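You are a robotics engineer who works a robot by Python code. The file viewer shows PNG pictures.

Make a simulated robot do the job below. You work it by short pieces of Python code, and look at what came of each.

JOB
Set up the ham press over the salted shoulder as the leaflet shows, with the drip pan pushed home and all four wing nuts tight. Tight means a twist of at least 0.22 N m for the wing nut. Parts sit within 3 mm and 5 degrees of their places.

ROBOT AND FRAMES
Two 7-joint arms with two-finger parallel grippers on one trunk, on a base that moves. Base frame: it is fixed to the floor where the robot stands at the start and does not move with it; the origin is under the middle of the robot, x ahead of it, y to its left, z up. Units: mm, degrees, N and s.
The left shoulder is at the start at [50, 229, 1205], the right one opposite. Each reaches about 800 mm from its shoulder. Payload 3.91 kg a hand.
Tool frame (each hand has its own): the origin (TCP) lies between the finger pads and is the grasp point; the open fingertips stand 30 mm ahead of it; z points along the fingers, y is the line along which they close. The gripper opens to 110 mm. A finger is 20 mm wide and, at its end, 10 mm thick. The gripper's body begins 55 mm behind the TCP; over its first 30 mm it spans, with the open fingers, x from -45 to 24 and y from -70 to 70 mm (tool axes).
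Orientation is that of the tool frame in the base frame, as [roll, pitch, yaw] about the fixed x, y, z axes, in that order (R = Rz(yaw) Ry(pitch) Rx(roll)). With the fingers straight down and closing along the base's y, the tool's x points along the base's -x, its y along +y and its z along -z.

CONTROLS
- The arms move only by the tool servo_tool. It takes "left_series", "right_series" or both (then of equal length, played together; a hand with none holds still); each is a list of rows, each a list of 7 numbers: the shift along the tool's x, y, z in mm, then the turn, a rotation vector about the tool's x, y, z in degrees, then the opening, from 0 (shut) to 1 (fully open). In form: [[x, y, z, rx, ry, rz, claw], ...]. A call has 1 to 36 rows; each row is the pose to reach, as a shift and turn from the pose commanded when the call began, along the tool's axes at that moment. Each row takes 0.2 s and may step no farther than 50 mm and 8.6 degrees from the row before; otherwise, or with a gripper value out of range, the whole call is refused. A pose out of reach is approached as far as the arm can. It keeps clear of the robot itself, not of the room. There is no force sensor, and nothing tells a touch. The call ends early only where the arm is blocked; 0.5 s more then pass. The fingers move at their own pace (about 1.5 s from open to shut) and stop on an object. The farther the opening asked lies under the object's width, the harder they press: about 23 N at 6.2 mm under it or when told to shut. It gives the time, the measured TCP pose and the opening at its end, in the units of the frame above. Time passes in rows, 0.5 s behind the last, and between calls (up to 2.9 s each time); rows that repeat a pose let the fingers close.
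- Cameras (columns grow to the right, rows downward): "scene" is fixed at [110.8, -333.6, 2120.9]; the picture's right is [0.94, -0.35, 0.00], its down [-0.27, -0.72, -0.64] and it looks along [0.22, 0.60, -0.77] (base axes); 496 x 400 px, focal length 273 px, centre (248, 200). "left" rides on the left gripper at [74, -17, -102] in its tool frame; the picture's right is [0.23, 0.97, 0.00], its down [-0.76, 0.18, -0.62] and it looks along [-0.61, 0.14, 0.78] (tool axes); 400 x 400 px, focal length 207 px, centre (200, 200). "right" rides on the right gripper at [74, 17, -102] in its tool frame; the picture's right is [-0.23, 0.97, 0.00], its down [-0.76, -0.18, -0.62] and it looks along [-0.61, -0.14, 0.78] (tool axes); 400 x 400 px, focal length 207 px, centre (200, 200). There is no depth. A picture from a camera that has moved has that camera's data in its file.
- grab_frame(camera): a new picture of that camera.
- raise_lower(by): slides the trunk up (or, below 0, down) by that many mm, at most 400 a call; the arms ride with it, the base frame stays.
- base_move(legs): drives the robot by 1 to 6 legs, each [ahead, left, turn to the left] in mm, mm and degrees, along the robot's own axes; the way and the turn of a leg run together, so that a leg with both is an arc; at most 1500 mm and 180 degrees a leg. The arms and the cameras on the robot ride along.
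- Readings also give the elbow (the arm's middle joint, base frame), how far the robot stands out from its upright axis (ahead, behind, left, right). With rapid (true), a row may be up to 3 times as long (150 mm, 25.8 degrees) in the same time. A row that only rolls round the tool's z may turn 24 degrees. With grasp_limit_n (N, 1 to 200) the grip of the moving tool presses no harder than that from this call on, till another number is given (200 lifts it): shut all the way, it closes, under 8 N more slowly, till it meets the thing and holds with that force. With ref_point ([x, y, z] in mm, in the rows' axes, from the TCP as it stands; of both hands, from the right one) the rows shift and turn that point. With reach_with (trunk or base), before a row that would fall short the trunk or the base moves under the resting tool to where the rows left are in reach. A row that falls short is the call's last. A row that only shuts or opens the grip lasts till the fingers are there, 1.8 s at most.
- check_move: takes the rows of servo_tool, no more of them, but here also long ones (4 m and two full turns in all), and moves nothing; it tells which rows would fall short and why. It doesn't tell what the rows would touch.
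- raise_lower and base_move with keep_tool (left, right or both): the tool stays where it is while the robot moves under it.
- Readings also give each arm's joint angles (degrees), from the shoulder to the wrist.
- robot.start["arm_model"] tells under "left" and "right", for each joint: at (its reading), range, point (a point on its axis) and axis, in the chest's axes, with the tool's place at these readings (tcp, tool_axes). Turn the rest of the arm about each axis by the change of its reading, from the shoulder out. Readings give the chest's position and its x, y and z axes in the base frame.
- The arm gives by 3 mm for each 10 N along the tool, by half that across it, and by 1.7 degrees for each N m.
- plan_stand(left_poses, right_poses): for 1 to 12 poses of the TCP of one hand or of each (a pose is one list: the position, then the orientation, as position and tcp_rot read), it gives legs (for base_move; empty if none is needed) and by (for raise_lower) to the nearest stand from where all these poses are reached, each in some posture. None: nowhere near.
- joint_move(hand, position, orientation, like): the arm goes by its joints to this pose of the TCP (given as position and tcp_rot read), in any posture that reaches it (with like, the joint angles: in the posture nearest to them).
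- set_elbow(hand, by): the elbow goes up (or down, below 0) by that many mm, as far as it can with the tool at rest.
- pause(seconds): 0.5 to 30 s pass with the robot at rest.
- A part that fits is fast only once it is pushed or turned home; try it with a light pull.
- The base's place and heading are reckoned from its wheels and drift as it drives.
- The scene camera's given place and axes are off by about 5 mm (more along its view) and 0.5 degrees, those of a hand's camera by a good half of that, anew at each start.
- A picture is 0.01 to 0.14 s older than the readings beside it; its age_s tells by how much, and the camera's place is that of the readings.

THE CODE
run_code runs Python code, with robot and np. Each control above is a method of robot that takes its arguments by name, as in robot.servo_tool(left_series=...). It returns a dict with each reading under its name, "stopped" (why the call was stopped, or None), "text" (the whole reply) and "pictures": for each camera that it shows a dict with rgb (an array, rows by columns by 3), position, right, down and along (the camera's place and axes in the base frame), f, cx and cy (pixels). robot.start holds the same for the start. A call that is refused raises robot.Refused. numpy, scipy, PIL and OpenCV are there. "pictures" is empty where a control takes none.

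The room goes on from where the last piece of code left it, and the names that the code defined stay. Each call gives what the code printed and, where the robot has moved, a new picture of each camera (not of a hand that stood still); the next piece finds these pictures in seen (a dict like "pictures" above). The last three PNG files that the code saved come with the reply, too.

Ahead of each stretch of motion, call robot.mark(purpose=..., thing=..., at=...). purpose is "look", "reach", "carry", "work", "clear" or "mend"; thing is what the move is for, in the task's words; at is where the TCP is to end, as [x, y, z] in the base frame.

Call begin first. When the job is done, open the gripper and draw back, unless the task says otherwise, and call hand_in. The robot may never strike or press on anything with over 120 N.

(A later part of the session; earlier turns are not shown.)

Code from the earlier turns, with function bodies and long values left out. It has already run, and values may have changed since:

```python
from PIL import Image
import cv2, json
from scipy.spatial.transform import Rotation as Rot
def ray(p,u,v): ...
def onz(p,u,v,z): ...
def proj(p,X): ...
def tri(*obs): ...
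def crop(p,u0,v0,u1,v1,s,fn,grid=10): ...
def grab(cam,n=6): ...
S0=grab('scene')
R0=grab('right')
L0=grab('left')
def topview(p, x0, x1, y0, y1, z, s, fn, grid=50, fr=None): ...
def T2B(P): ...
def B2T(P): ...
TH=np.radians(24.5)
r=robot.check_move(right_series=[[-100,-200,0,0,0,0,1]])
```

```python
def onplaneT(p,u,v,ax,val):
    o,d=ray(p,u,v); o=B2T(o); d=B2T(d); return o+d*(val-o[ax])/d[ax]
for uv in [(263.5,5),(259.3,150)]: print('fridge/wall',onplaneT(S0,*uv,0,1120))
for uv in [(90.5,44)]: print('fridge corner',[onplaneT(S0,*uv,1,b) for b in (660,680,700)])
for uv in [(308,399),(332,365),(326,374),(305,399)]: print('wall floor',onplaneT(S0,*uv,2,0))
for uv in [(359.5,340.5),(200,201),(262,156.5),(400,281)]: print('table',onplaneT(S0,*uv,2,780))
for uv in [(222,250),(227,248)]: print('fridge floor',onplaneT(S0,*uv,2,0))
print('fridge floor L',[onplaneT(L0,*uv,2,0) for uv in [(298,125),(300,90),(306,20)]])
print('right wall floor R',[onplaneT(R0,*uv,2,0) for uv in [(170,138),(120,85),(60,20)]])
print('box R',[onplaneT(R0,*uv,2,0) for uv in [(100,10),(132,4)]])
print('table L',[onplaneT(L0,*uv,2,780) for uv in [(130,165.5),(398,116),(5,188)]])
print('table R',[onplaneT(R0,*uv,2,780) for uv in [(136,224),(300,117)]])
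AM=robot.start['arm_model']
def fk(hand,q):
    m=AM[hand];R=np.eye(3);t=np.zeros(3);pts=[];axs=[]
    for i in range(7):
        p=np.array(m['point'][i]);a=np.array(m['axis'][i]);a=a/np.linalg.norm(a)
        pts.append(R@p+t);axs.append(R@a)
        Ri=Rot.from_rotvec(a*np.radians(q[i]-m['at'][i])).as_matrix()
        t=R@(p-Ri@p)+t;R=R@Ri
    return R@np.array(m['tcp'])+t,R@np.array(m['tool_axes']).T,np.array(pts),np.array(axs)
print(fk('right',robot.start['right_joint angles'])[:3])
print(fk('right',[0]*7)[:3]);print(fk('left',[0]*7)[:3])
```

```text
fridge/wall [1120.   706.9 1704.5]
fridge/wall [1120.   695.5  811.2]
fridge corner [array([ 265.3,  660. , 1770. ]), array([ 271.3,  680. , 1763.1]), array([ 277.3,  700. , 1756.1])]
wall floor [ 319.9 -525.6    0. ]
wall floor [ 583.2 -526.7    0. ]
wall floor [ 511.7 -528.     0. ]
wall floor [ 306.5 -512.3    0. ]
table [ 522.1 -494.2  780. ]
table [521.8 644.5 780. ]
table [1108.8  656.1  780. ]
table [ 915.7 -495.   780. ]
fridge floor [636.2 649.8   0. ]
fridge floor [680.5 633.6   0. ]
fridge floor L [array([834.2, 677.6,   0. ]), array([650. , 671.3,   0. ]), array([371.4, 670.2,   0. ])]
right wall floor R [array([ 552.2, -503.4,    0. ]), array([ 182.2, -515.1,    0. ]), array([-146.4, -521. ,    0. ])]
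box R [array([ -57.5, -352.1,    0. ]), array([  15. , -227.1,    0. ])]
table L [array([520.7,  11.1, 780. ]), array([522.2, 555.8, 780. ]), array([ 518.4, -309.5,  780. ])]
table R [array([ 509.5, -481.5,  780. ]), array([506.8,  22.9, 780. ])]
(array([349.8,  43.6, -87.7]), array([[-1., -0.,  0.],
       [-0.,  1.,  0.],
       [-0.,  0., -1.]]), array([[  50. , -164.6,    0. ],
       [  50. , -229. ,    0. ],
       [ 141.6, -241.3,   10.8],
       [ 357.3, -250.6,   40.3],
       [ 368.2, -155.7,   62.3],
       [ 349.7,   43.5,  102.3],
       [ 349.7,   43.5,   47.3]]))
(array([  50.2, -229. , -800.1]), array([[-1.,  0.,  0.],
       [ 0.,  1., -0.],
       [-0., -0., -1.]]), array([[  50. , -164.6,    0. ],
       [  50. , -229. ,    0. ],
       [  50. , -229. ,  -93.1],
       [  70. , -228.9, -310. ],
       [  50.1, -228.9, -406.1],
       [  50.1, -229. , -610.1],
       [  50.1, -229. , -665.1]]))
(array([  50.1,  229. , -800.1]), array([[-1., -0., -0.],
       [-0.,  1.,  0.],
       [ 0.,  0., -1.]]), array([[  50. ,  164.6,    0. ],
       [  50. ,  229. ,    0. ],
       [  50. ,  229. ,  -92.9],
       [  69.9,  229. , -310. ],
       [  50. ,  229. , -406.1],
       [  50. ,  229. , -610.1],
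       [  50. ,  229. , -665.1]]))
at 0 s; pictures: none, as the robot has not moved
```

```python
LOG=[]
ST=dict(robot.start)
def upd(r):
    global ST
    ST.update({k:v for k,v in r.items() if k!='pictures'})
    return r
def pose(hand):
    return np.array(ST[hand+'_position'],float),Rot.from_euler('xyz',ST[hand+'_tcp_rot'],degrees=True).as_matrix()
RT=Rot.from_euler('z',TH).as_matrix()
def poseT(hand):
    p,R=pose(hand); return RT.T@p,RT.T@R
def show():
    print('t',ST['clock'],'stopped',ST['stopped'],'base',B2T(list(ST['robot x, y, heading'][:2])+[0])[:2],round(ST['robot x, y, heading'][2]-np.degrees(TH),2),'chest z',ST['chest position'][2],'out',ST['stands out'])
    for h in ('left','right'):
        p,R=poseT(h)
        print(h,p,Rot.from_matrix(R).as_euler('xyz',degrees=True),'w',ST[h+'_grip_width'],'elb',B2T(ST[h+'_elbow']),'q',ST[h+'_joint angles'])
PICS={}
def snap(name,cam,n=4):
    p=grab(cam,n); p['cam']=cam
    if cam!='scene':
        p['tcp'],p['R']=pose(cam); p['w']=ST[cam+'_grip_width']
    p['base']=list(ST['robot x, y, heading'])
    PICS[name]=p; return p
for nm,p,c in (('S0',S0,'scene'),('R0',R0,'right'),('L0',L0,'left')):
    p['cam']=c;p['base']=list(ST['robot x, y, heading'])
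    if c!='scene': p['tcp'],p['R']=pose(c);p['w']=110
    PICS[nm]=p
robot.mark(purpose='reach',thing='drip pan',at=T2B([740,-400,820]).tolist())
r=upd(robot.base_move(legs=[[188,82,24.7]]))
print(r['text']);show()
S1=snap('S1','scene');R1=snap('R1','right');L1=snap('L1','left')
```

```text
clock: 2.0
left_position: [291.5, 550.7, 1085.5]
left_tcp_rot: [179.9, 0.0, -156.0]
left_grip_width: 110.1
left_joint angles: [17.1, 102.4, -5.9, 135.1, -73.6, 89.6, -137.5]
left_elbow: [3.2, 628.3, 1273.6]
right_position: [474.6, 305.4, 1117.7]
right_tcp_rot: [180.0, 0.0, -155.9]
right_grip_width: 110.0
right_joint angles: [96.7, 7.6, -77.9, 101.3, -80.8, 101.3, -84.7]
right_elbow: [601.4, 38.3, 1243.7]
trunk travel left (down, up): [-425.0, 78.0]
robot x, y, heading: [174.6, 120.0, 24.3]
stands out: [414.0, 295.0, 602.0, 305.0]
chest position: [172.5, 120.8, 1204.4]
chest axes: [[0.9127, 0.4086, -0.0002], [-0.4086, 0.9127, -0.0003], [0.0001, 0.0004, 1.0]]
t 2.0 stopped None base [208.6  36.8] -0.2 chest z 1204.4 out [414.0, 295.0, 602.0, 305.0]
left [ 493.6  380.2 1085.5] [179.9   0.  179.5] w 110.1 elb [ 263.5  570.4 1273.6] q [17.1, 102.4, -5.9, 135.1, -73.6, 89.6, -137.5]
right [ 558.5   81.1 1117.7] [180.    0.  179.6] w 110.0 elb [ 563.1 -214.5 1243.7] q [96.7, 7.6, -77.9, 101.3, -80.8, 101.3, -84.7]
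at 2 s; pictures: scene, right, left
```

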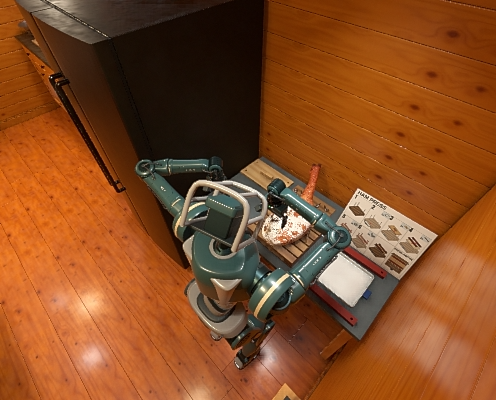

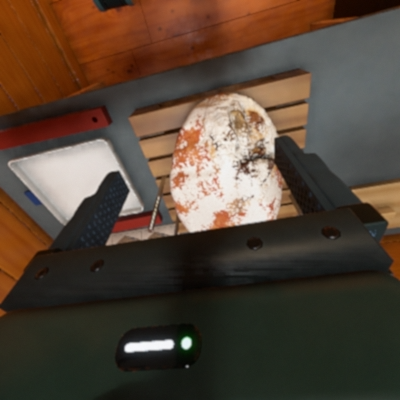

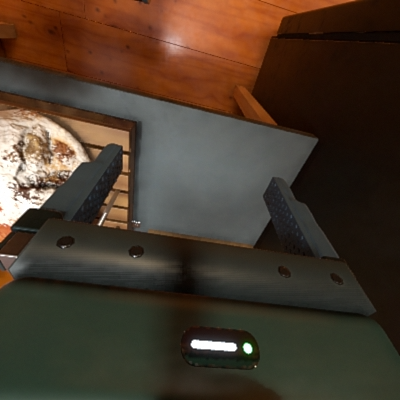

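```python
from scipy.spatial.transform import Slerp
RD=np.diag([-1.,1,-1])
def ori(yaw=0,pitch=0,roll=0):
    # table frame: fingers down, camera toward -a; pitch>0 leans the fingers toward tool's -x (away from camera side); yaw about vertical
    return Rot.from_euler('z',yaw,degrees=True).as_matrix()@Rot.from_euler('x',roll,degrees=True).as_matrix()@Rot.from_euler('y',-pitch,degrees=True).as_matrix()@RD
CMD={h:poseT(h) for h in ('left','right')}
GR={'left':1.0,'right':1.0}
def sync(h): CMD[h]=poseT(h)
def plan(hand,wps,step=40,astep=7.5,blend=40,n=None,ease=True):
    # wps: list of (p,R,grip) in table frame (None = keep)
    P=[CMD[hand][0]];Rs=[CMD[hand][1]];G=[GR[hand]]
    for w in wps:
        P.append(np.array(w[0],float) if w[0] is not None else P[-1])
        Rs.append(w[1] if len(w)>1 and w[1] is not None else Rs[-1])
        G.append(w[2] if len(w)>2 and w[2] is not None else G[-1])
    P=np.array(P);rots=Rot.from_matrix(np.array(Rs))
    L=np.linalg.norm(np.diff(P,axis=0),axis=1);A=np.degrees((rots[:-1].inv()*rots[1:]).magnitude())
    C=np.maximum(np.maximum(L/step,A/astep),1e-3);S=np.r_[0,np.cumsum(C)]
    sl=Slerp(S,rots)
    def lin(s): return np.array([np.interp(s,S,P[:,k]) for k in range(3)])
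    def at(s):
        for i in range(1,len(P)-1):
            if L[i-1]<1e-3 or L[i]<1e-3: continue
            d1=min(blend/L[i-1],.5)*C[i-1];d2=min(blend/L[i],.5)*C[i]
            if S[i]-d1<s<S[i]+d2:
                t=(s-S[i]+d1)/(d1+d2)
                return (1-t)**2*lin(S[i]-d1)+2*t*(1-t)*P[i]+t*t*lin(S[i]+d2)
        return lin(s)
    N=n or int(np.ceil(S[-1]))+(2 if ease and S[-1]>1.5 else 0)
    N=max(N,1)
    v=np.ones(N)
    if ease and N>=5: v[[0,-1]]=.35;v[[1,-2]]=.75
    ss=np.minimum(np.cumsum(v)/v.sum()*S[-1],S[-1])
    return [(at(s),sl(s).as_matrix(),float(np.interp(s,S,G))) for s in ss]
def rows(hand,tr):
    p0,R0_=CMD[hand]
    return [list(map(float,np.r_[R0_.T@(p-p0),np.degrees(Rot.from_matrix(R0_.T@R).as_rotvec()),g])) for p,R,g in tr]
def chk(hand,tr):
    return robot.check_move(**{hand+'_series':rows(hand,tr)})['text']
def run(left=None,right=None,quiet=False,**kw):
    trs={h:list(t) for h,t in (('left',left),('right',right)) if t}
    N=max(len(t) for t in trs.values())
    for t in trs.values(): t+= [t[-1]]*(N-len(t))
    for i in range(0,N,36):
        r=upd(robot.servo_tool(**{h+'_series':rows(h,t[i:i+36]) for h,t in trs.items()},**kw))
        for h,t in trs.items():
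            e=t[i:i+36][-1];CMD[h]=(e[0],e[1]);GR[h]=e[2]
        if r['stopped']:
            print('STOPPED',r['text'])
            for h in trs: sync(h)
            break
    if not quiet:
        show()
        for h in trs:
            p,R=poseT(h);print(h,'err',p-CMD[h][0],np.round(np.degrees(Rot.from_matrix(R@CMD[h][1].T).as_rotvec()),2).tolist())
    return r
def mark(purpose,thing,at): robot.mark(purpose=purpose,thing=thing,at=T2B(at).tolist())
tr=plan('right',[([830,-262,1090],ori(0,30))])
print(len(tr),chk('right',tr))
mark('look','leaflet',[830,-262,1090])
r=run(right=tr)
R2=snap('R2','right',8)
crop(R2,0,0,400,260,4,'a.png',0)
```

```text
13 every row is in reach
t 5.1 stopped None base [209.1  36.9] -0.2 chest z 1202.2 out [647.0, 295.0, 602.0, 512.0]
left [ 493.7  380.2 1085.7] [179.9   0.  179.5] w 110.1 elb [ 262.1  570.1 1271.2] q [17.0, 102.5, -5.2, 134.9, -73.0, 90.0, -137.5]
right [ 827.9 -263.1 1089.6] [-179.9   30.1 -179.9] w 110.0 elb [ 474.6 -410.5 1214.3] q [92.9, 48.6, -85.0, 82.6, -106.0, 72.3, -144.8]
right err [-2.1 -1.1 -0.4] [-0.09, -0.1, 0.05]
at 5 s; pictures: scene, right, a.png
```

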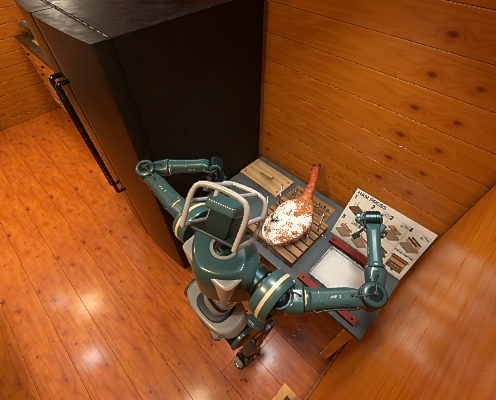

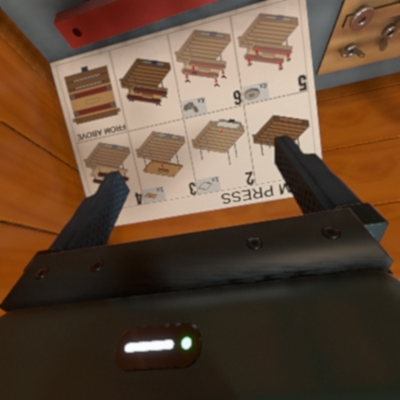

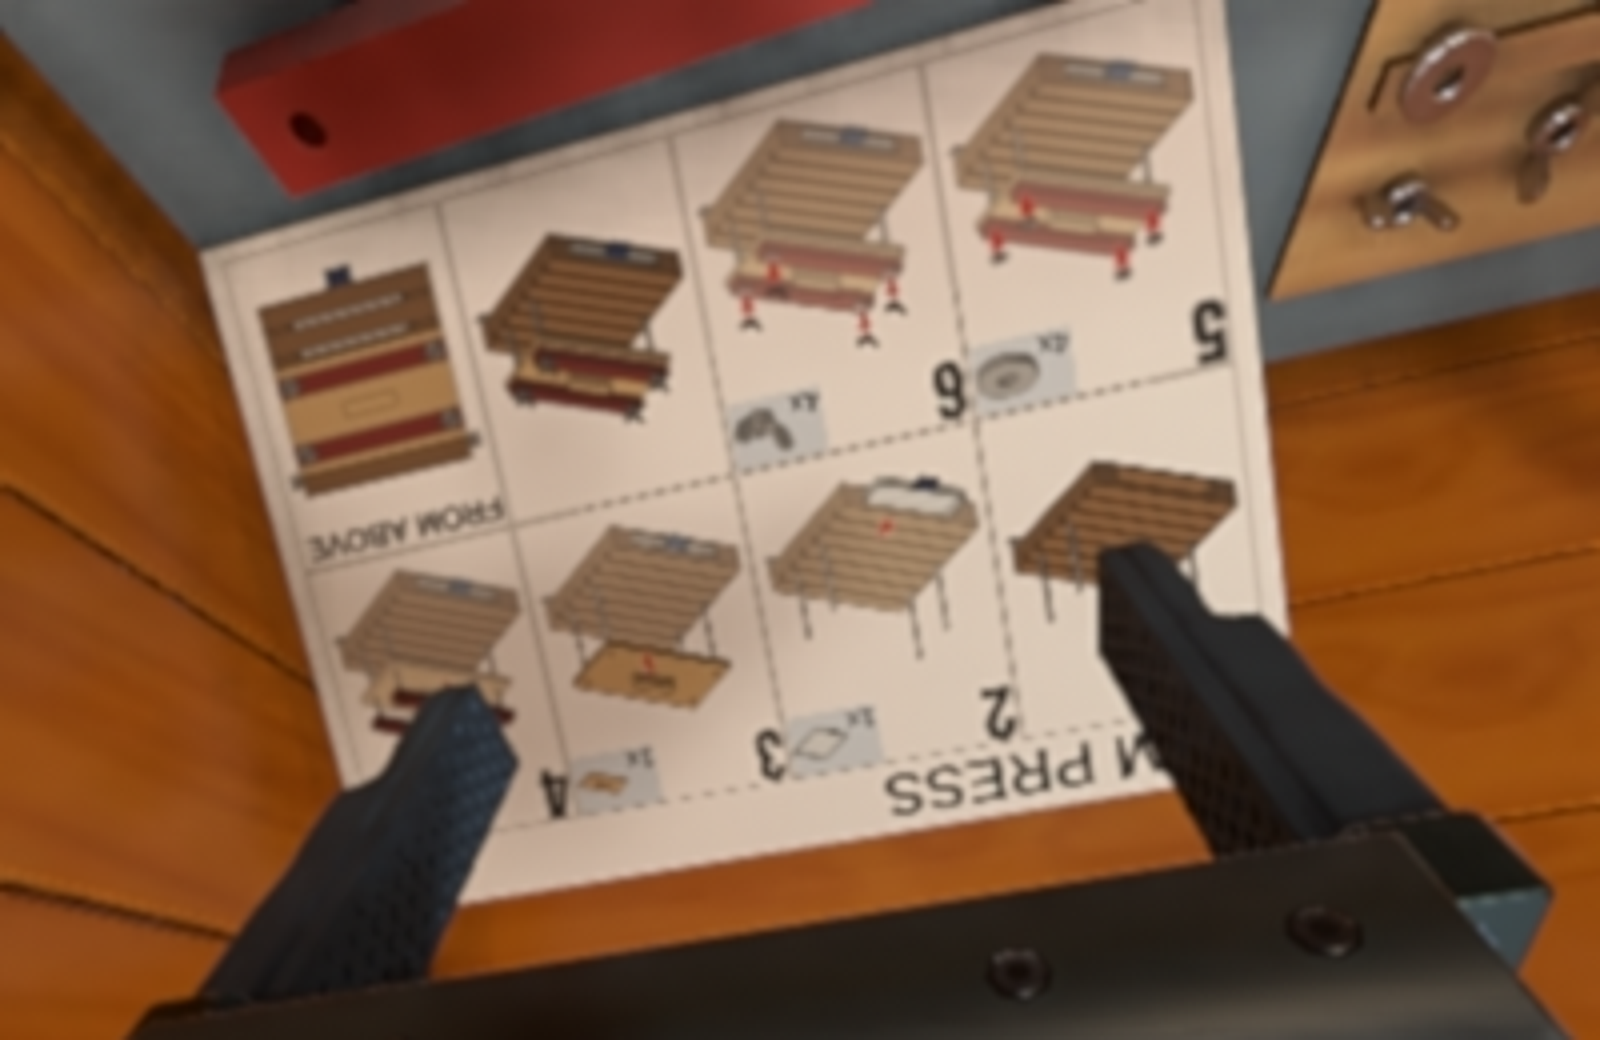

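```python
R2=snap('R2','right',16)
src=np.float32([[326.5,187],[114,228],[50.5,63],[305,-5]])
src=np.float32([[326,190],[100,231],[50.5,63],[305,-5]])
dst=np.float32([[0,0],[1600,0],[1600,1130],[0,1130]])
H=cv2.getPerspectiveTransform(src,dst)
g=R2['rgb'].astype(np.float32); g=np.clip(g+1.2*(g-cv2.GaussianBlur(g,(0,0),1.2)),0,255).astype(np.uint8)
Image.fromarray(cv2.warpPerspective(g,H,(1600,1130),flags=cv2.INTER_CUBIC)).save('a.png')
q=dict(R2);q['rgb']=g
crop(q,300,0,400,100,10,'b.png')
crop(R1,0,60,320,250,5,'c.png',20)
```

```text
at 5 s; pictures: a.png, b.png, c.png
```

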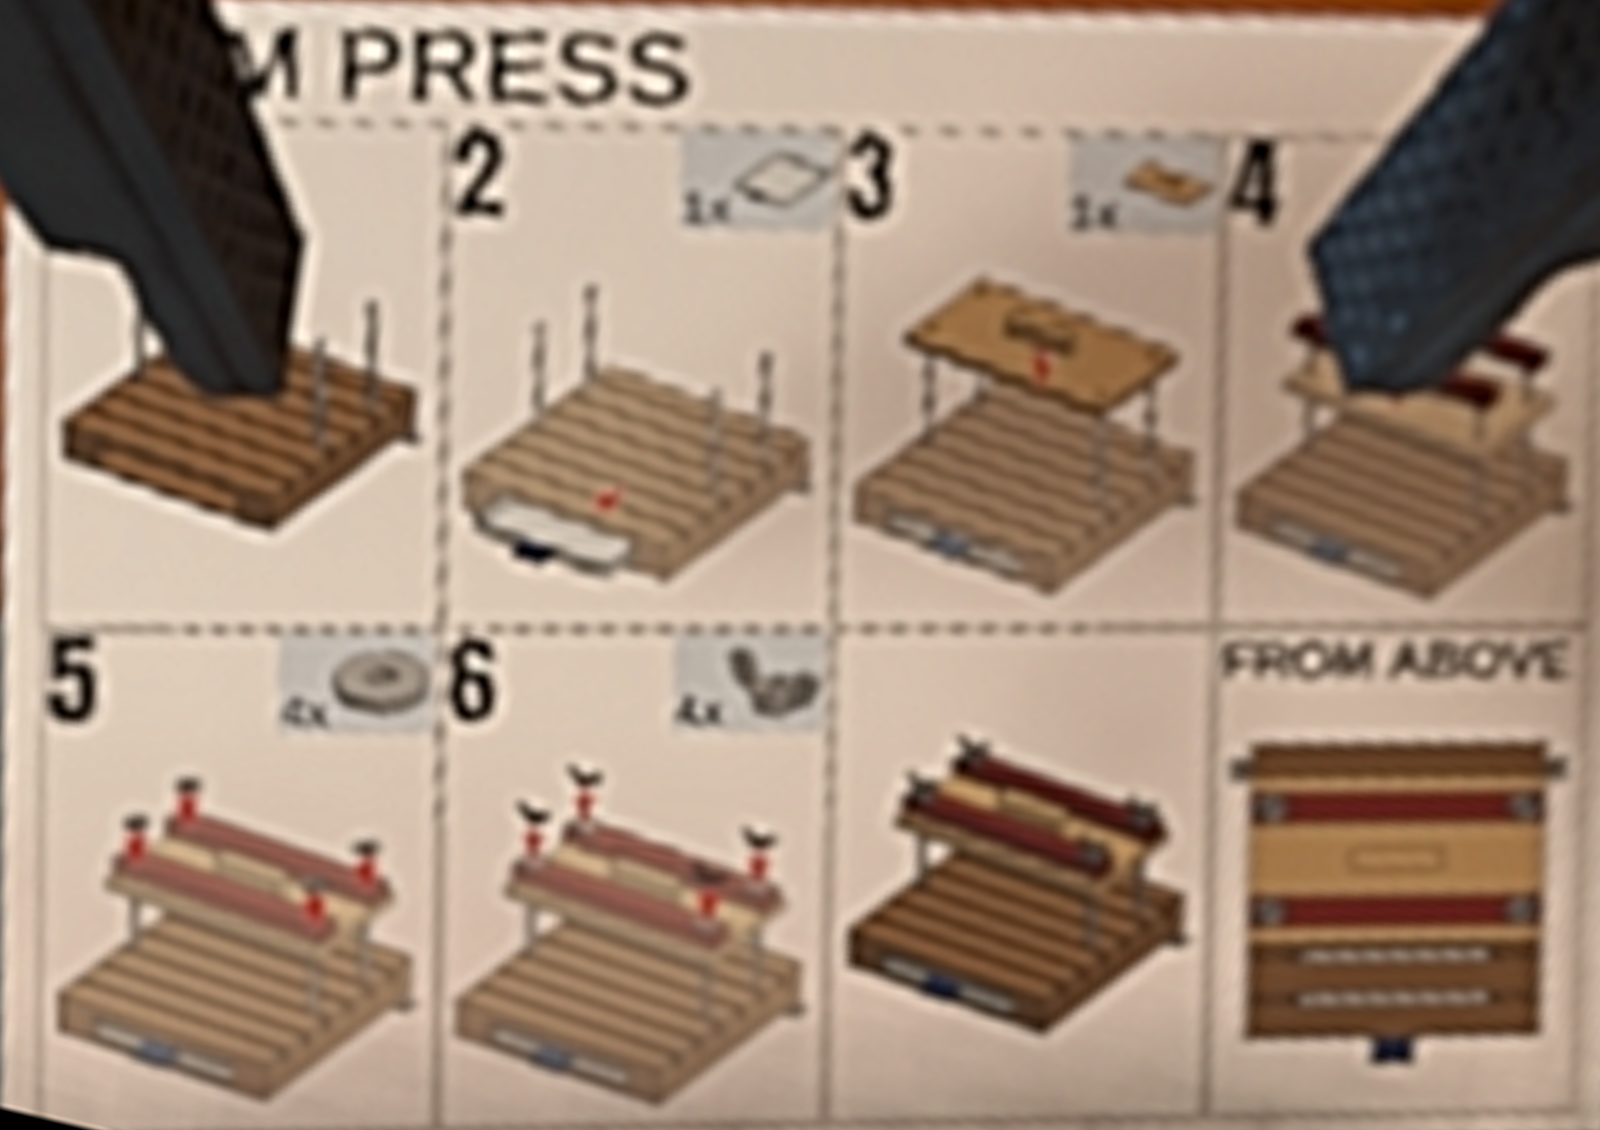

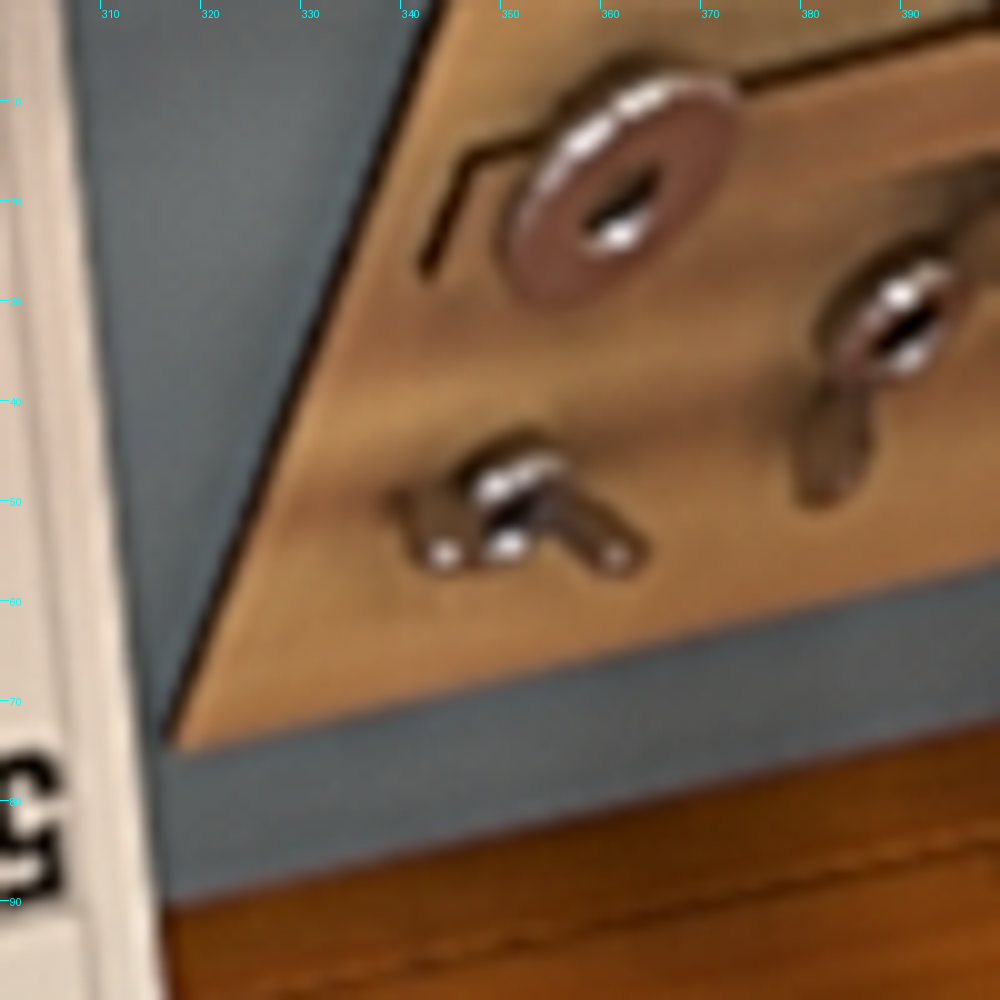

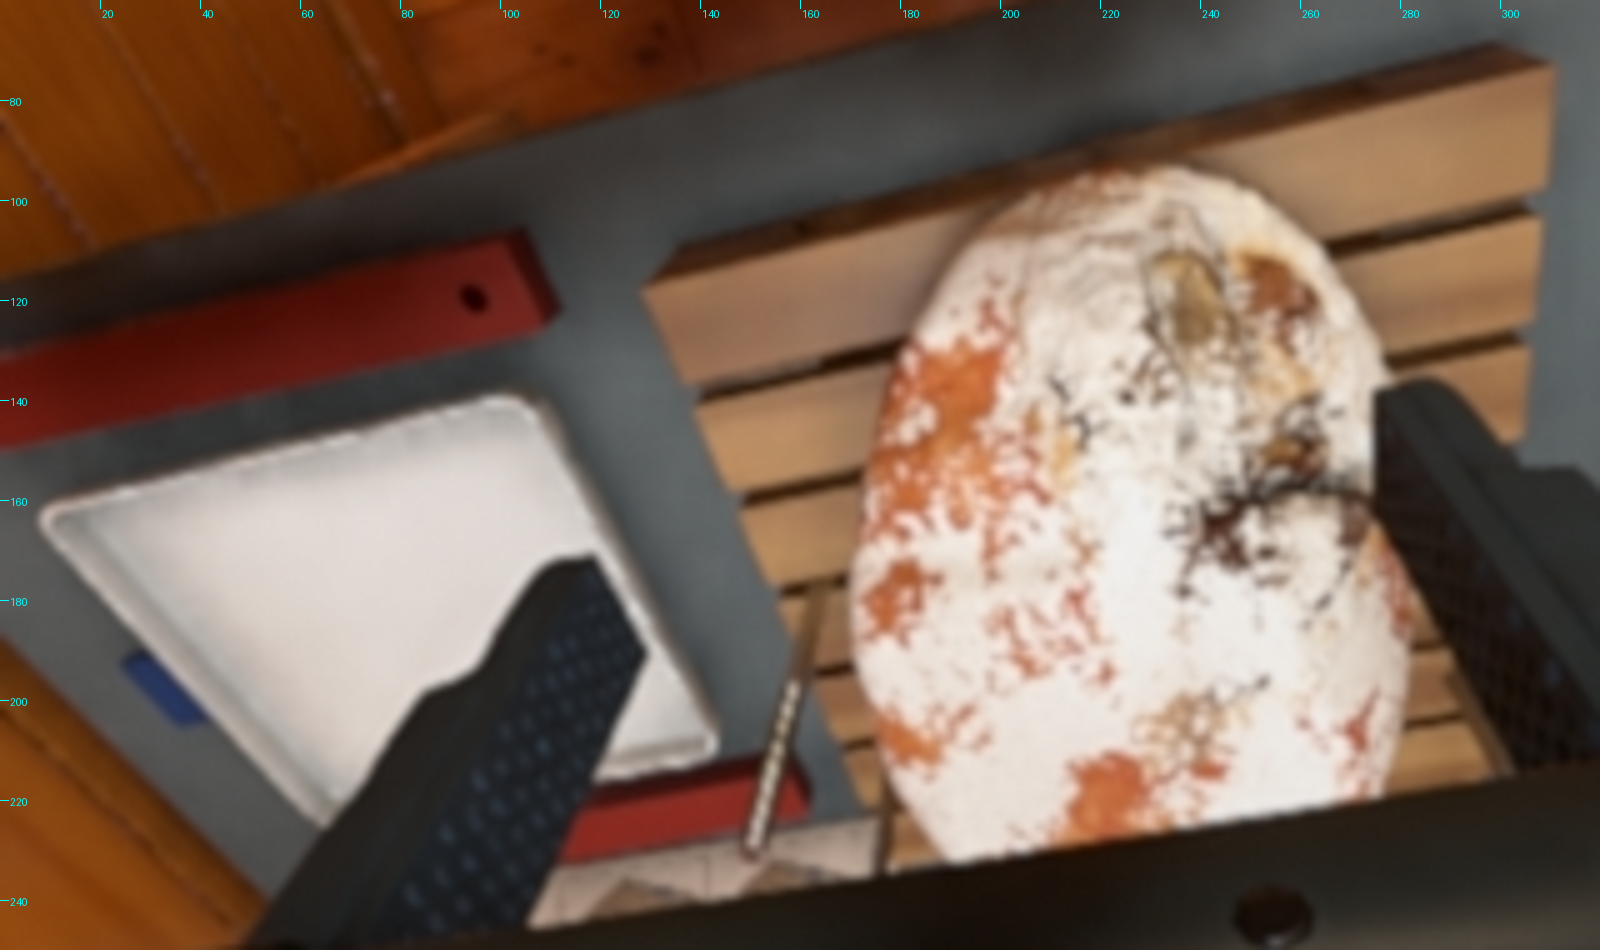

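```python
from scipy.optimize import least_squares
def stand():
    b=B2T(ST['chest position']); return np.array([b[0],b[1],b[2],ST['robot x, y, heading'][2]-np.degrees(TH)])
def swiv(hand,pts):
    s,e,w=pts[1],pts[3],pts[5];n=(w-s)/np.linalg.norm(w-s)
    out=np.cross([0,0,1.],n)*(1 if hand=='left' else -1);out/=np.linalg.norm(out)
    up=np.cross(n,out)*(1 if hand=='left' else -1)
    return np.degrees(np.arctan2((e-s)@up,(e-s)@out))
def ik(hand,p,R,sw,q0=None,st=None):
    st=stand() if st is None else np.array(st,float)
    Rc=Rot.from_euler('z',st[3],degrees=True).as_matrix()
    pc=Rc.T@(np.array(p,float)-st[:3]);Rt=Rc.T@R
    q0=np.array(ST[hand+'_joint angles'] if q0 is None else q0,float)
    def f(q):
        t,Rq,pts,_=fk(hand,q)
        return np.r_[t-pc,200*Rot.from_matrix(Rq@Rt.T).as_rotvec(),(swiv(hand,pts)-sw)*.5,(q-q0)*1e-3]
    s=least_squares(f,q0,x_scale=10,max_nfev=60)
    pts=fk(hand,s.x)[2]@Rc.T+st[:3]
    rg=np.array(AM[hand]['range'])
    return s.x,pts,np.linalg.norm(s.fun[:6]),np.min(np.minimum(s.x-rg[:,0],rg[:,1]-s.x))
print(swiv('right',fk('right',ST['right_joint angles'])[2]),swiv('right',fk('right',robot.start['right_joint angles'])[2]),swiv('left',fk('left',ST['left_joint angles'])[2]))
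for sw in (-45,-5,35,60):
    for p in ([735,-360,890],[735,-395,815]):
        q,pts,e,m=ik('right',p,ori(0),sw);print(sw,p,q,pts[3],round(e,1),round(m))
crop(R1,0,0,140,130,8,'a.png',10)
print([onplaneT(R1,*uv,2,0) for uv in [(52,0),(88,85)]])
```

```text
-4.22096313145494 -3.3492134629813823 6.133710191523966
-45 [735, -360, 890] [  42.5   37.8  -24.    70.4 -135.3  102.3 -174.5] [ 438.7 -374.5 1030.1] 0.0 -2
-45 [735, -395, 815] [  40.1   35.5  -23.1   56.6 -138.6   90.4 -183.3] [ 436.  -364.8 1017.6] 0.0 -11
-5 [735, -360, 890] [  66.6   52.6  -74.8   70.4 -102.    81.9 -163.5] [ 445.1 -425.7 1126.2] 0.0 9
-5 [735, -395, 815] [  58.2   48.2  -70.9   56.6 -104.6   74.2 -173.3] [ 447.2 -409.5 1091.3] 0.0 -1
35 [735, -360, 890] [ 100.4   46.8 -134.2   70.4  -68.4   58.9 -165.5] [ 477.8 -407.3 1228.6] 0.0 6
35 [735, -395, 815] [  84.8   45.4 -126.2   56.6  -68.7   55.3 -174.5] [ 483.5 -400.6 1169.8] 0.0 -2
60 [735, -360, 890] [ 110.3   34.8 -161.4   70.4  -41.7   46.9 -175.9] [ 505.1 -363.  1273.9] 0.0 -14
60 [735, -395, 815] [  94.6   36.4 -154.8   56.6  -41.    45.5 -183.4] [ 511.6 -368.5 1204.6] 0.0 -11
[array([ 224.3, -487.3,    0. ]), array([ 546.5, -518.8,    0. ])]
at 5 s; pictures: a.png
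```

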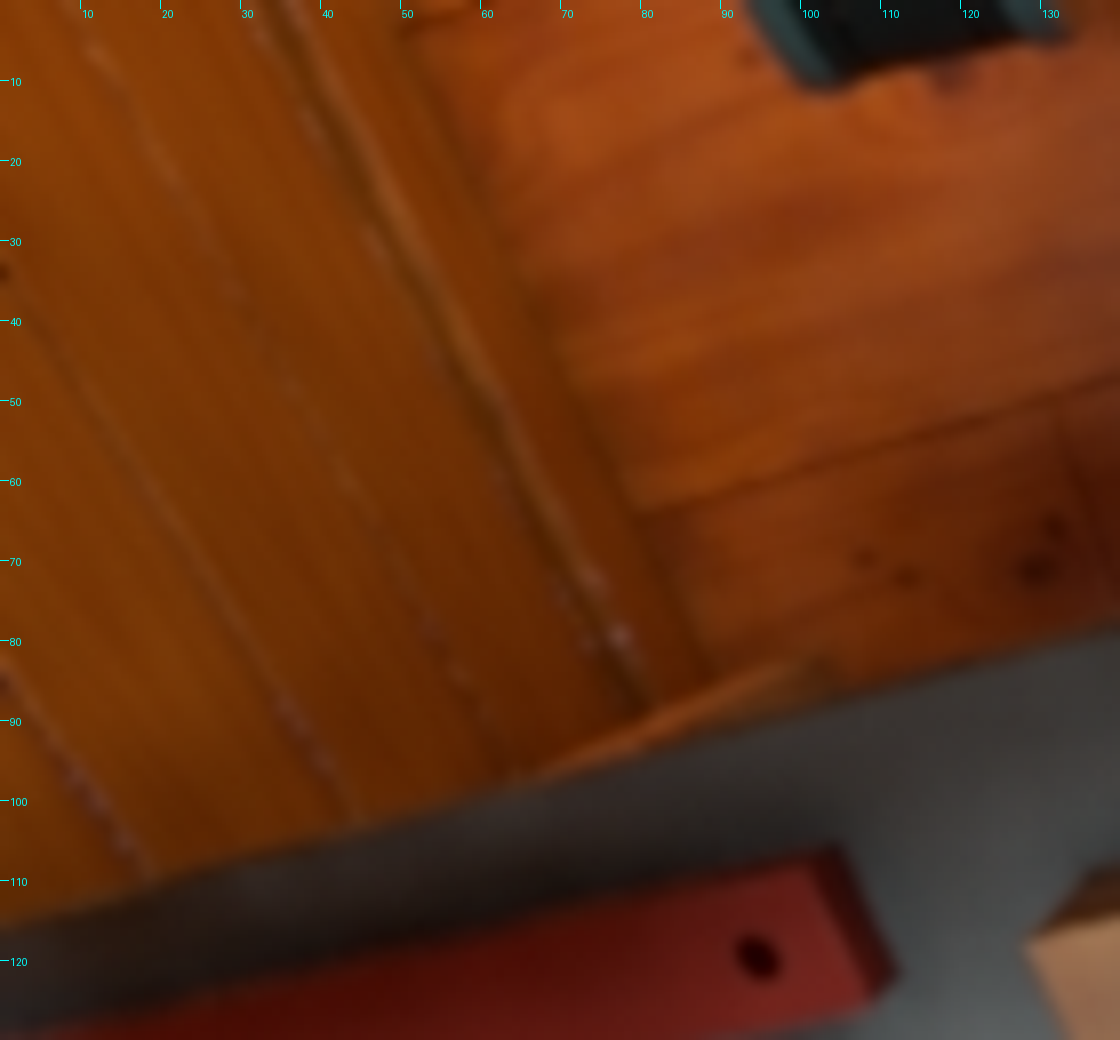

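```python
def triT(*obs):
    X,e=tri(*obs); return B2T(X),e
crop(L1,0,70,170,260,7,'a.png',10)
crop(R1,120,60,320,250,7,'b.png',10)
print('deck FL top',triT((R1,310.5,72.5),(L0,250,177.7),(S0,247.3,226.7),(L1,133.5,131)))
print('deck FR top',triT((R1,128.3,118),(L0,107,202)))
print('deck FL bot',triT((R1,299,68.5),(L0,245.7,165),(L1,136.5,121)))
print('deck FR bot',triT((R1,136,109),(L0,114.7,187.5)))
print('bar hole',triT((R1,94.6,119.6),(R0,244.5,179),(S0,303.4,277)))
print('stud top FR',triT((R1,150.3,230.5),(S0,309.7,226)))
print('tab corner',triT((R1,24,193),(S0,367,299.3)),triT((R1,36,205),(S0,371.5,293)))
print('ham dark',triT((R1,258,150),(L0,210,234)),triT((R1,255,117),(L0,207,210)),triT((R1,237,120),(L0,191,218)))
```

```text
deck FL top (array([579.2, 270.7, 816. ]), [6.0, 5.0, 4.9, 4.6])
deck FR top (array([570.1, -54.1, 832.5]), [3.8, 3.8])
deck FL bot (array([578.3, 266.6, 765.2]), [3.6, 1.2, 2.9])
deck FR bot (array([569. , -53.2, 778.5]), [3.2, 3.2])
bar hole (array([ 564.8, -138.5,  797.9]), [2.0, 7.0, 8.8])
stud top FR (array([ 702. ,  -31.2, 1003.8]), [8.2, 8.2])
tab corner (array([ 695.5, -422.3,  792.7]), [8.0, 8.0]) (array([ 738.8, -422.5,  791.7]), [8.6, 8.6])
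ham dark (array([662.1, 161.2, 883.1]), [2.9, 2.9]) (array([612. , 164.2, 861. ]), [2.9, 2.9]) (array([600.3, 132.3, 890.1]), [4.0, 4.0])
at 5 s; pictures: a.png, b.png
```

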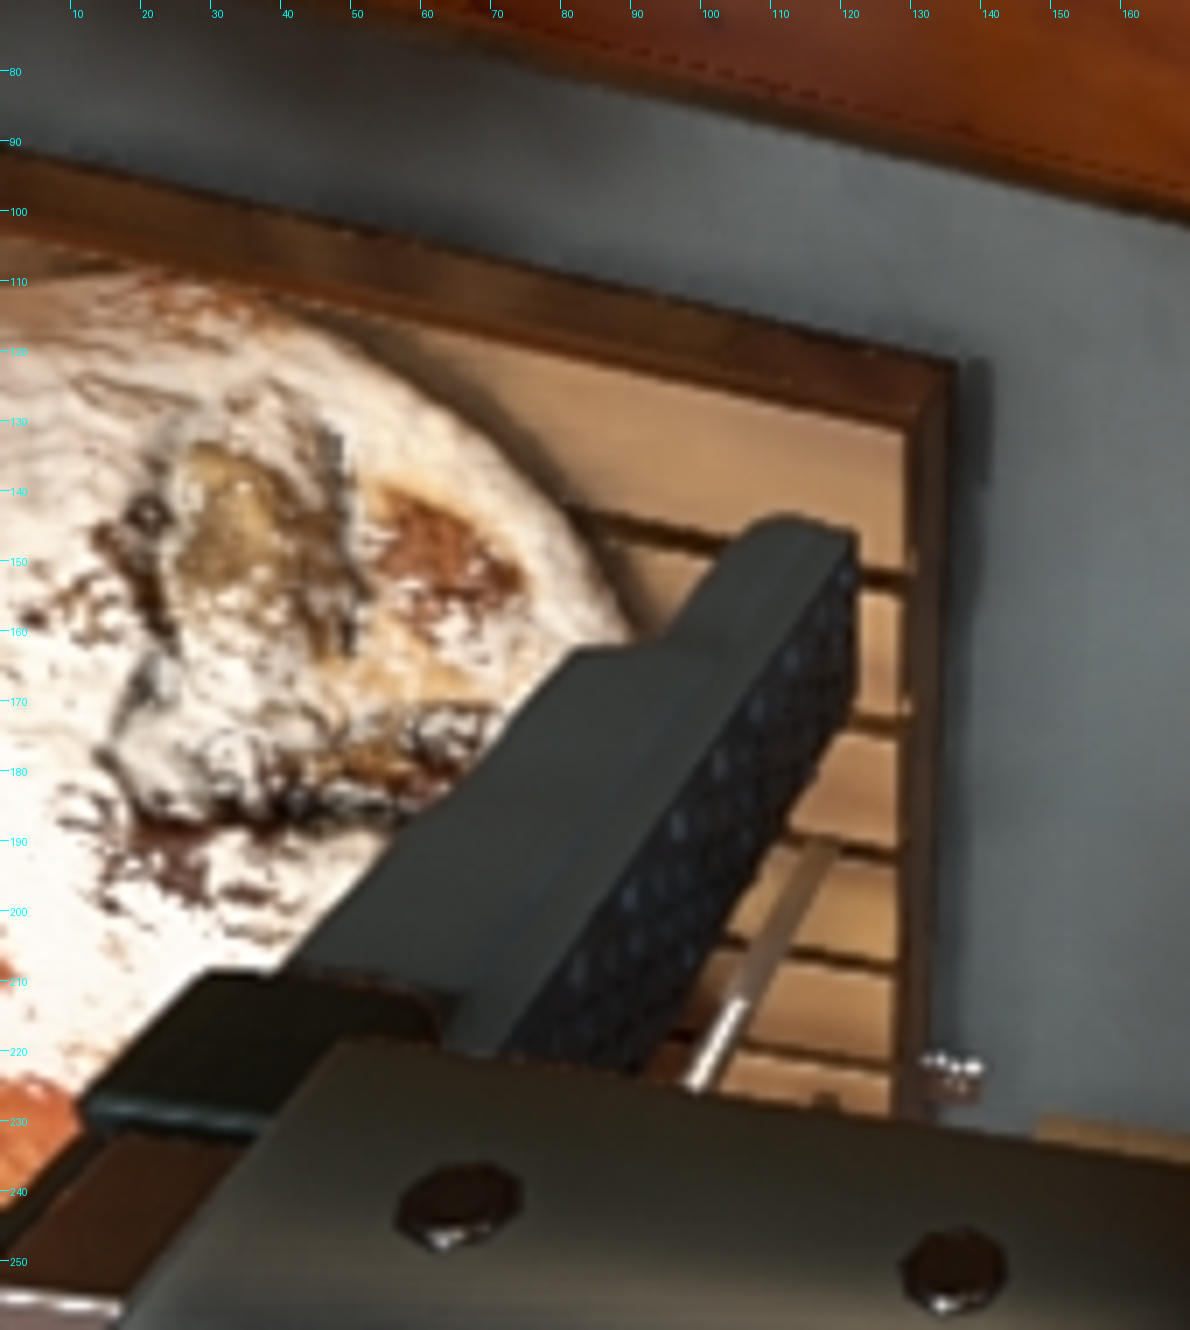

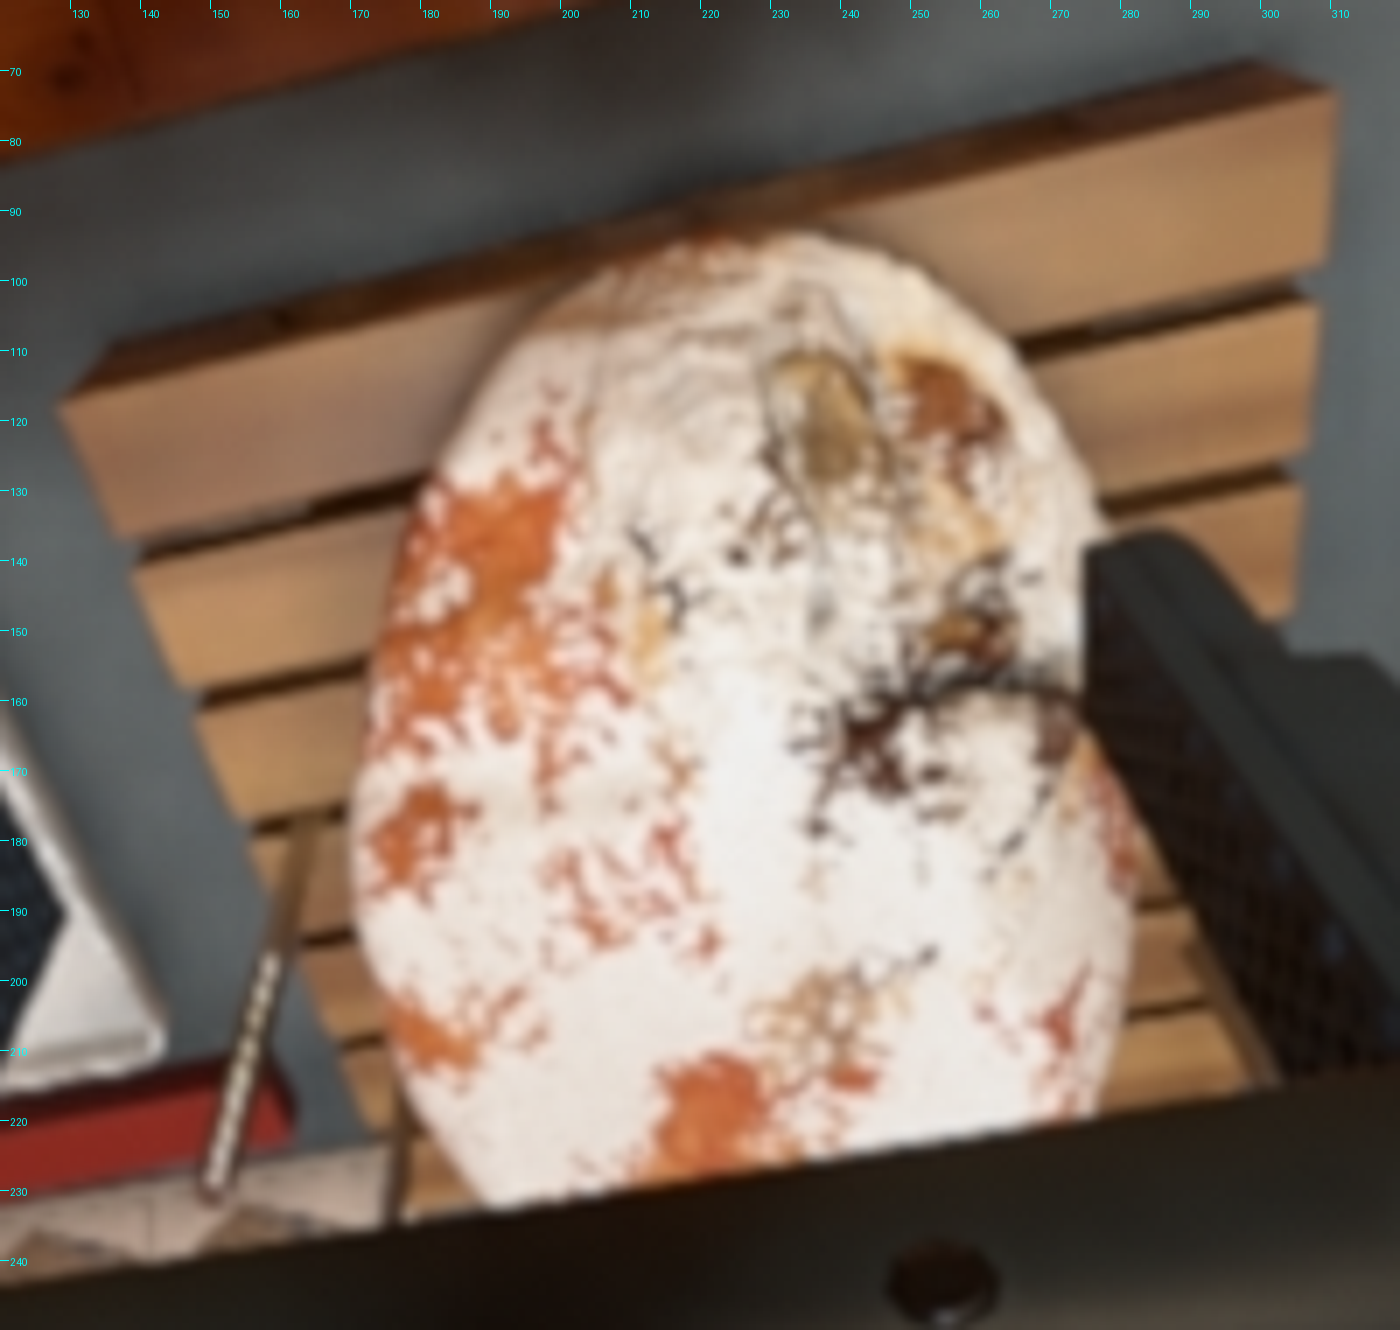

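```python
for sy in (1,-1):
    for sx in (10,-10):
        for p in (R1,L1):
            X=p['tcp']+p['R']@np.array([sx,sy*55,30.]); print(p['cam'],sx,sy,proj(p,X),end='   ')
        print()
tgt=[724,-385,885]
for p,R in ((tgt,ori(-90,-8)),([724,-410,812],ori(-90,-10))):
    q,pts,e,m=ik('right',p,R,-5);print(q,pts[3],pts[5],round(e,1),round(m))
tr=plan('right',[([770,-300,960],ori(-50,5),.85),(tgt,ori(-90,-8),.75)],blend=80)
q=None
for p,R,g in tr:
    q,pts,e,m=ik('right',p,R,-5,q);print(p,pts[3],round(m))
print(len(tr),chk('right',tr))
```

```text
right 10 1 [280.5 139.8]   left 10 1 [277.3 170.1]   
right -10 1 [280.3 165.7]   left -10 1 [265.8 191.5]   
right 10 -1 [127.5 172.5]   left 10 -1 [123.4 136.3]   
right -10 -1 [138.5 193.5]   left -10 -1 [123.2 162.7]   
[ 63.6  55.9 -71.1  66.3 -93.9  80.  -82.6] [ 428.7 -437.1 1123.6] [ 724.  -411.4 1073.2] 0.0 35
[ 56.3  49.8 -67.7  50.7 -93.4  73.9 -94.5] [ 438.5 -416.  1089.6] [ 724.  -442.9  999.1] 0.0 41
[ 827.4 -263.6 1084.4] [ 476.7 -409.8 1210.9] 29
[ 821.8 -267.2 1072.3] [ 477.3 -409.4 1206.5] 34
[ 814.4 -271.9 1056.2] [ 478.2 -408.5 1200.5] 37
[ 807.  -276.6 1040.2] [ 479.  -407.5 1194.3] 35
[ 799.5 -281.3 1024. ] [ 479.8 -406.5 1188. ] 33
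[ 791.2 -287.2 1006.3] [ 479.4 -406.2 1180.6] 32
[ 783.2 -294.   989.7] [ 478.8 -406.  1173.6] 30
[ 775.5 -301.7  974.1] [ 478.  -405.9 1167. ] 29
[ 768.  -310.4  959.7] [ 477.  -405.8 1160.7] 28
[ 760.8 -320.   946.4] [ 470.1 -411.3 1154.2] 29
[ 753.9 -330.5  934.1] [ 462.9 -416.7 1148.3] 30
[ 747.3 -342.   923. ] [ 455.5 -421.9 1142.8] 31
[ 739.8 -355.8  910.8] [ 446.8 -427.5 1136.7] 32
[ 732.3 -369.7  898.5] [ 438.  -432.5 1130.5] 34
[ 726.6 -380.1  889.3] [ 431.6 -435.7 1125.8] 35
[ 724. -385.  885.] [ 428.7 -437.1 1123.6] 35
16 every row is in reach
at 5 s; pictures: scene
```

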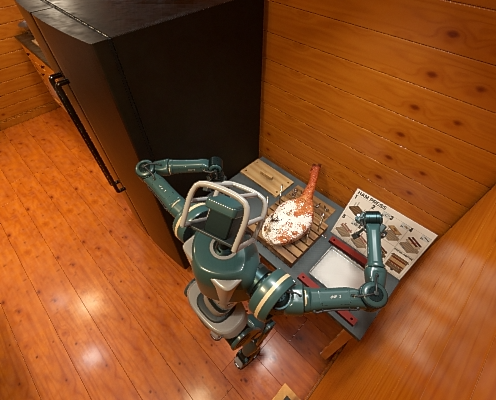

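```python
mark('reach','drip pan',tgt)
r=upd(robot.set_elbow(hand='right',by=-90));show()
sw=swiv('right',fk('right',ST['right_joint angles'])[2]);print(sw)
p,R=poseT('right');print(p-CMD['right'][0]); sync('right')
tr=plan('right',[([770,-300,960],ori(-50,5),.85),(tgt,ori(-90,-8),.75)],blend=80)
r=run(right=tr)
R3=snap('R3','right',6);S3=snap('S3','scene')
crop(R3,0,0,400,260,4,'a.png',20)
```

```text
t 6.6 stopped None base [209.1  36.9] -0.2 chest z 1208.4 out [647.0, 295.0, 602.0, 492.0]
left [ 493.8  380.2 1085.6] [179.9   0.  179.5] w 110.1 elb [ 260.4  571.8 1275.2] q [17.1, 102.5, -6.6, 135.2, -74.0, 89.0, -137.5]
right [ 828.2 -263.3 1089.5] [-179.9   30.1 -179.9] w 110.0 elb [ 487.9 -381.3 1130.1] q [67.4, 40.2, -44.2, 82.6, -127.6, 89.7, -153.9]
-34.39994606337639
[-1.8 -1.3 -0.5]
t 10.6 stopped None base [209.1  36.9] -0.2 chest z 1203.3 out [577.0, 295.0, 602.0, 510.0]
left [ 493.8  380.2 1085.6] [179.9   0.  179.5] w 110.1 elb [ 259.5  570.6 1269.3] q [16.9, 102.6, -5.6, 135.0, -73.2, 89.6, -137.6]
right [ 723.7 -384.4  884.7] [-179.9   -8.    89.9] w 82.7 elb [ 424.3 -404.7 1054.3] q [44.1, 44.7, -29.9, 65.5, -119.8, 96.0, -87.5]
right err [-0.3  0.6 -0.3] [0.0, 0.1, -0.09]
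at 11 s; pictures: scene, right, a.png
```

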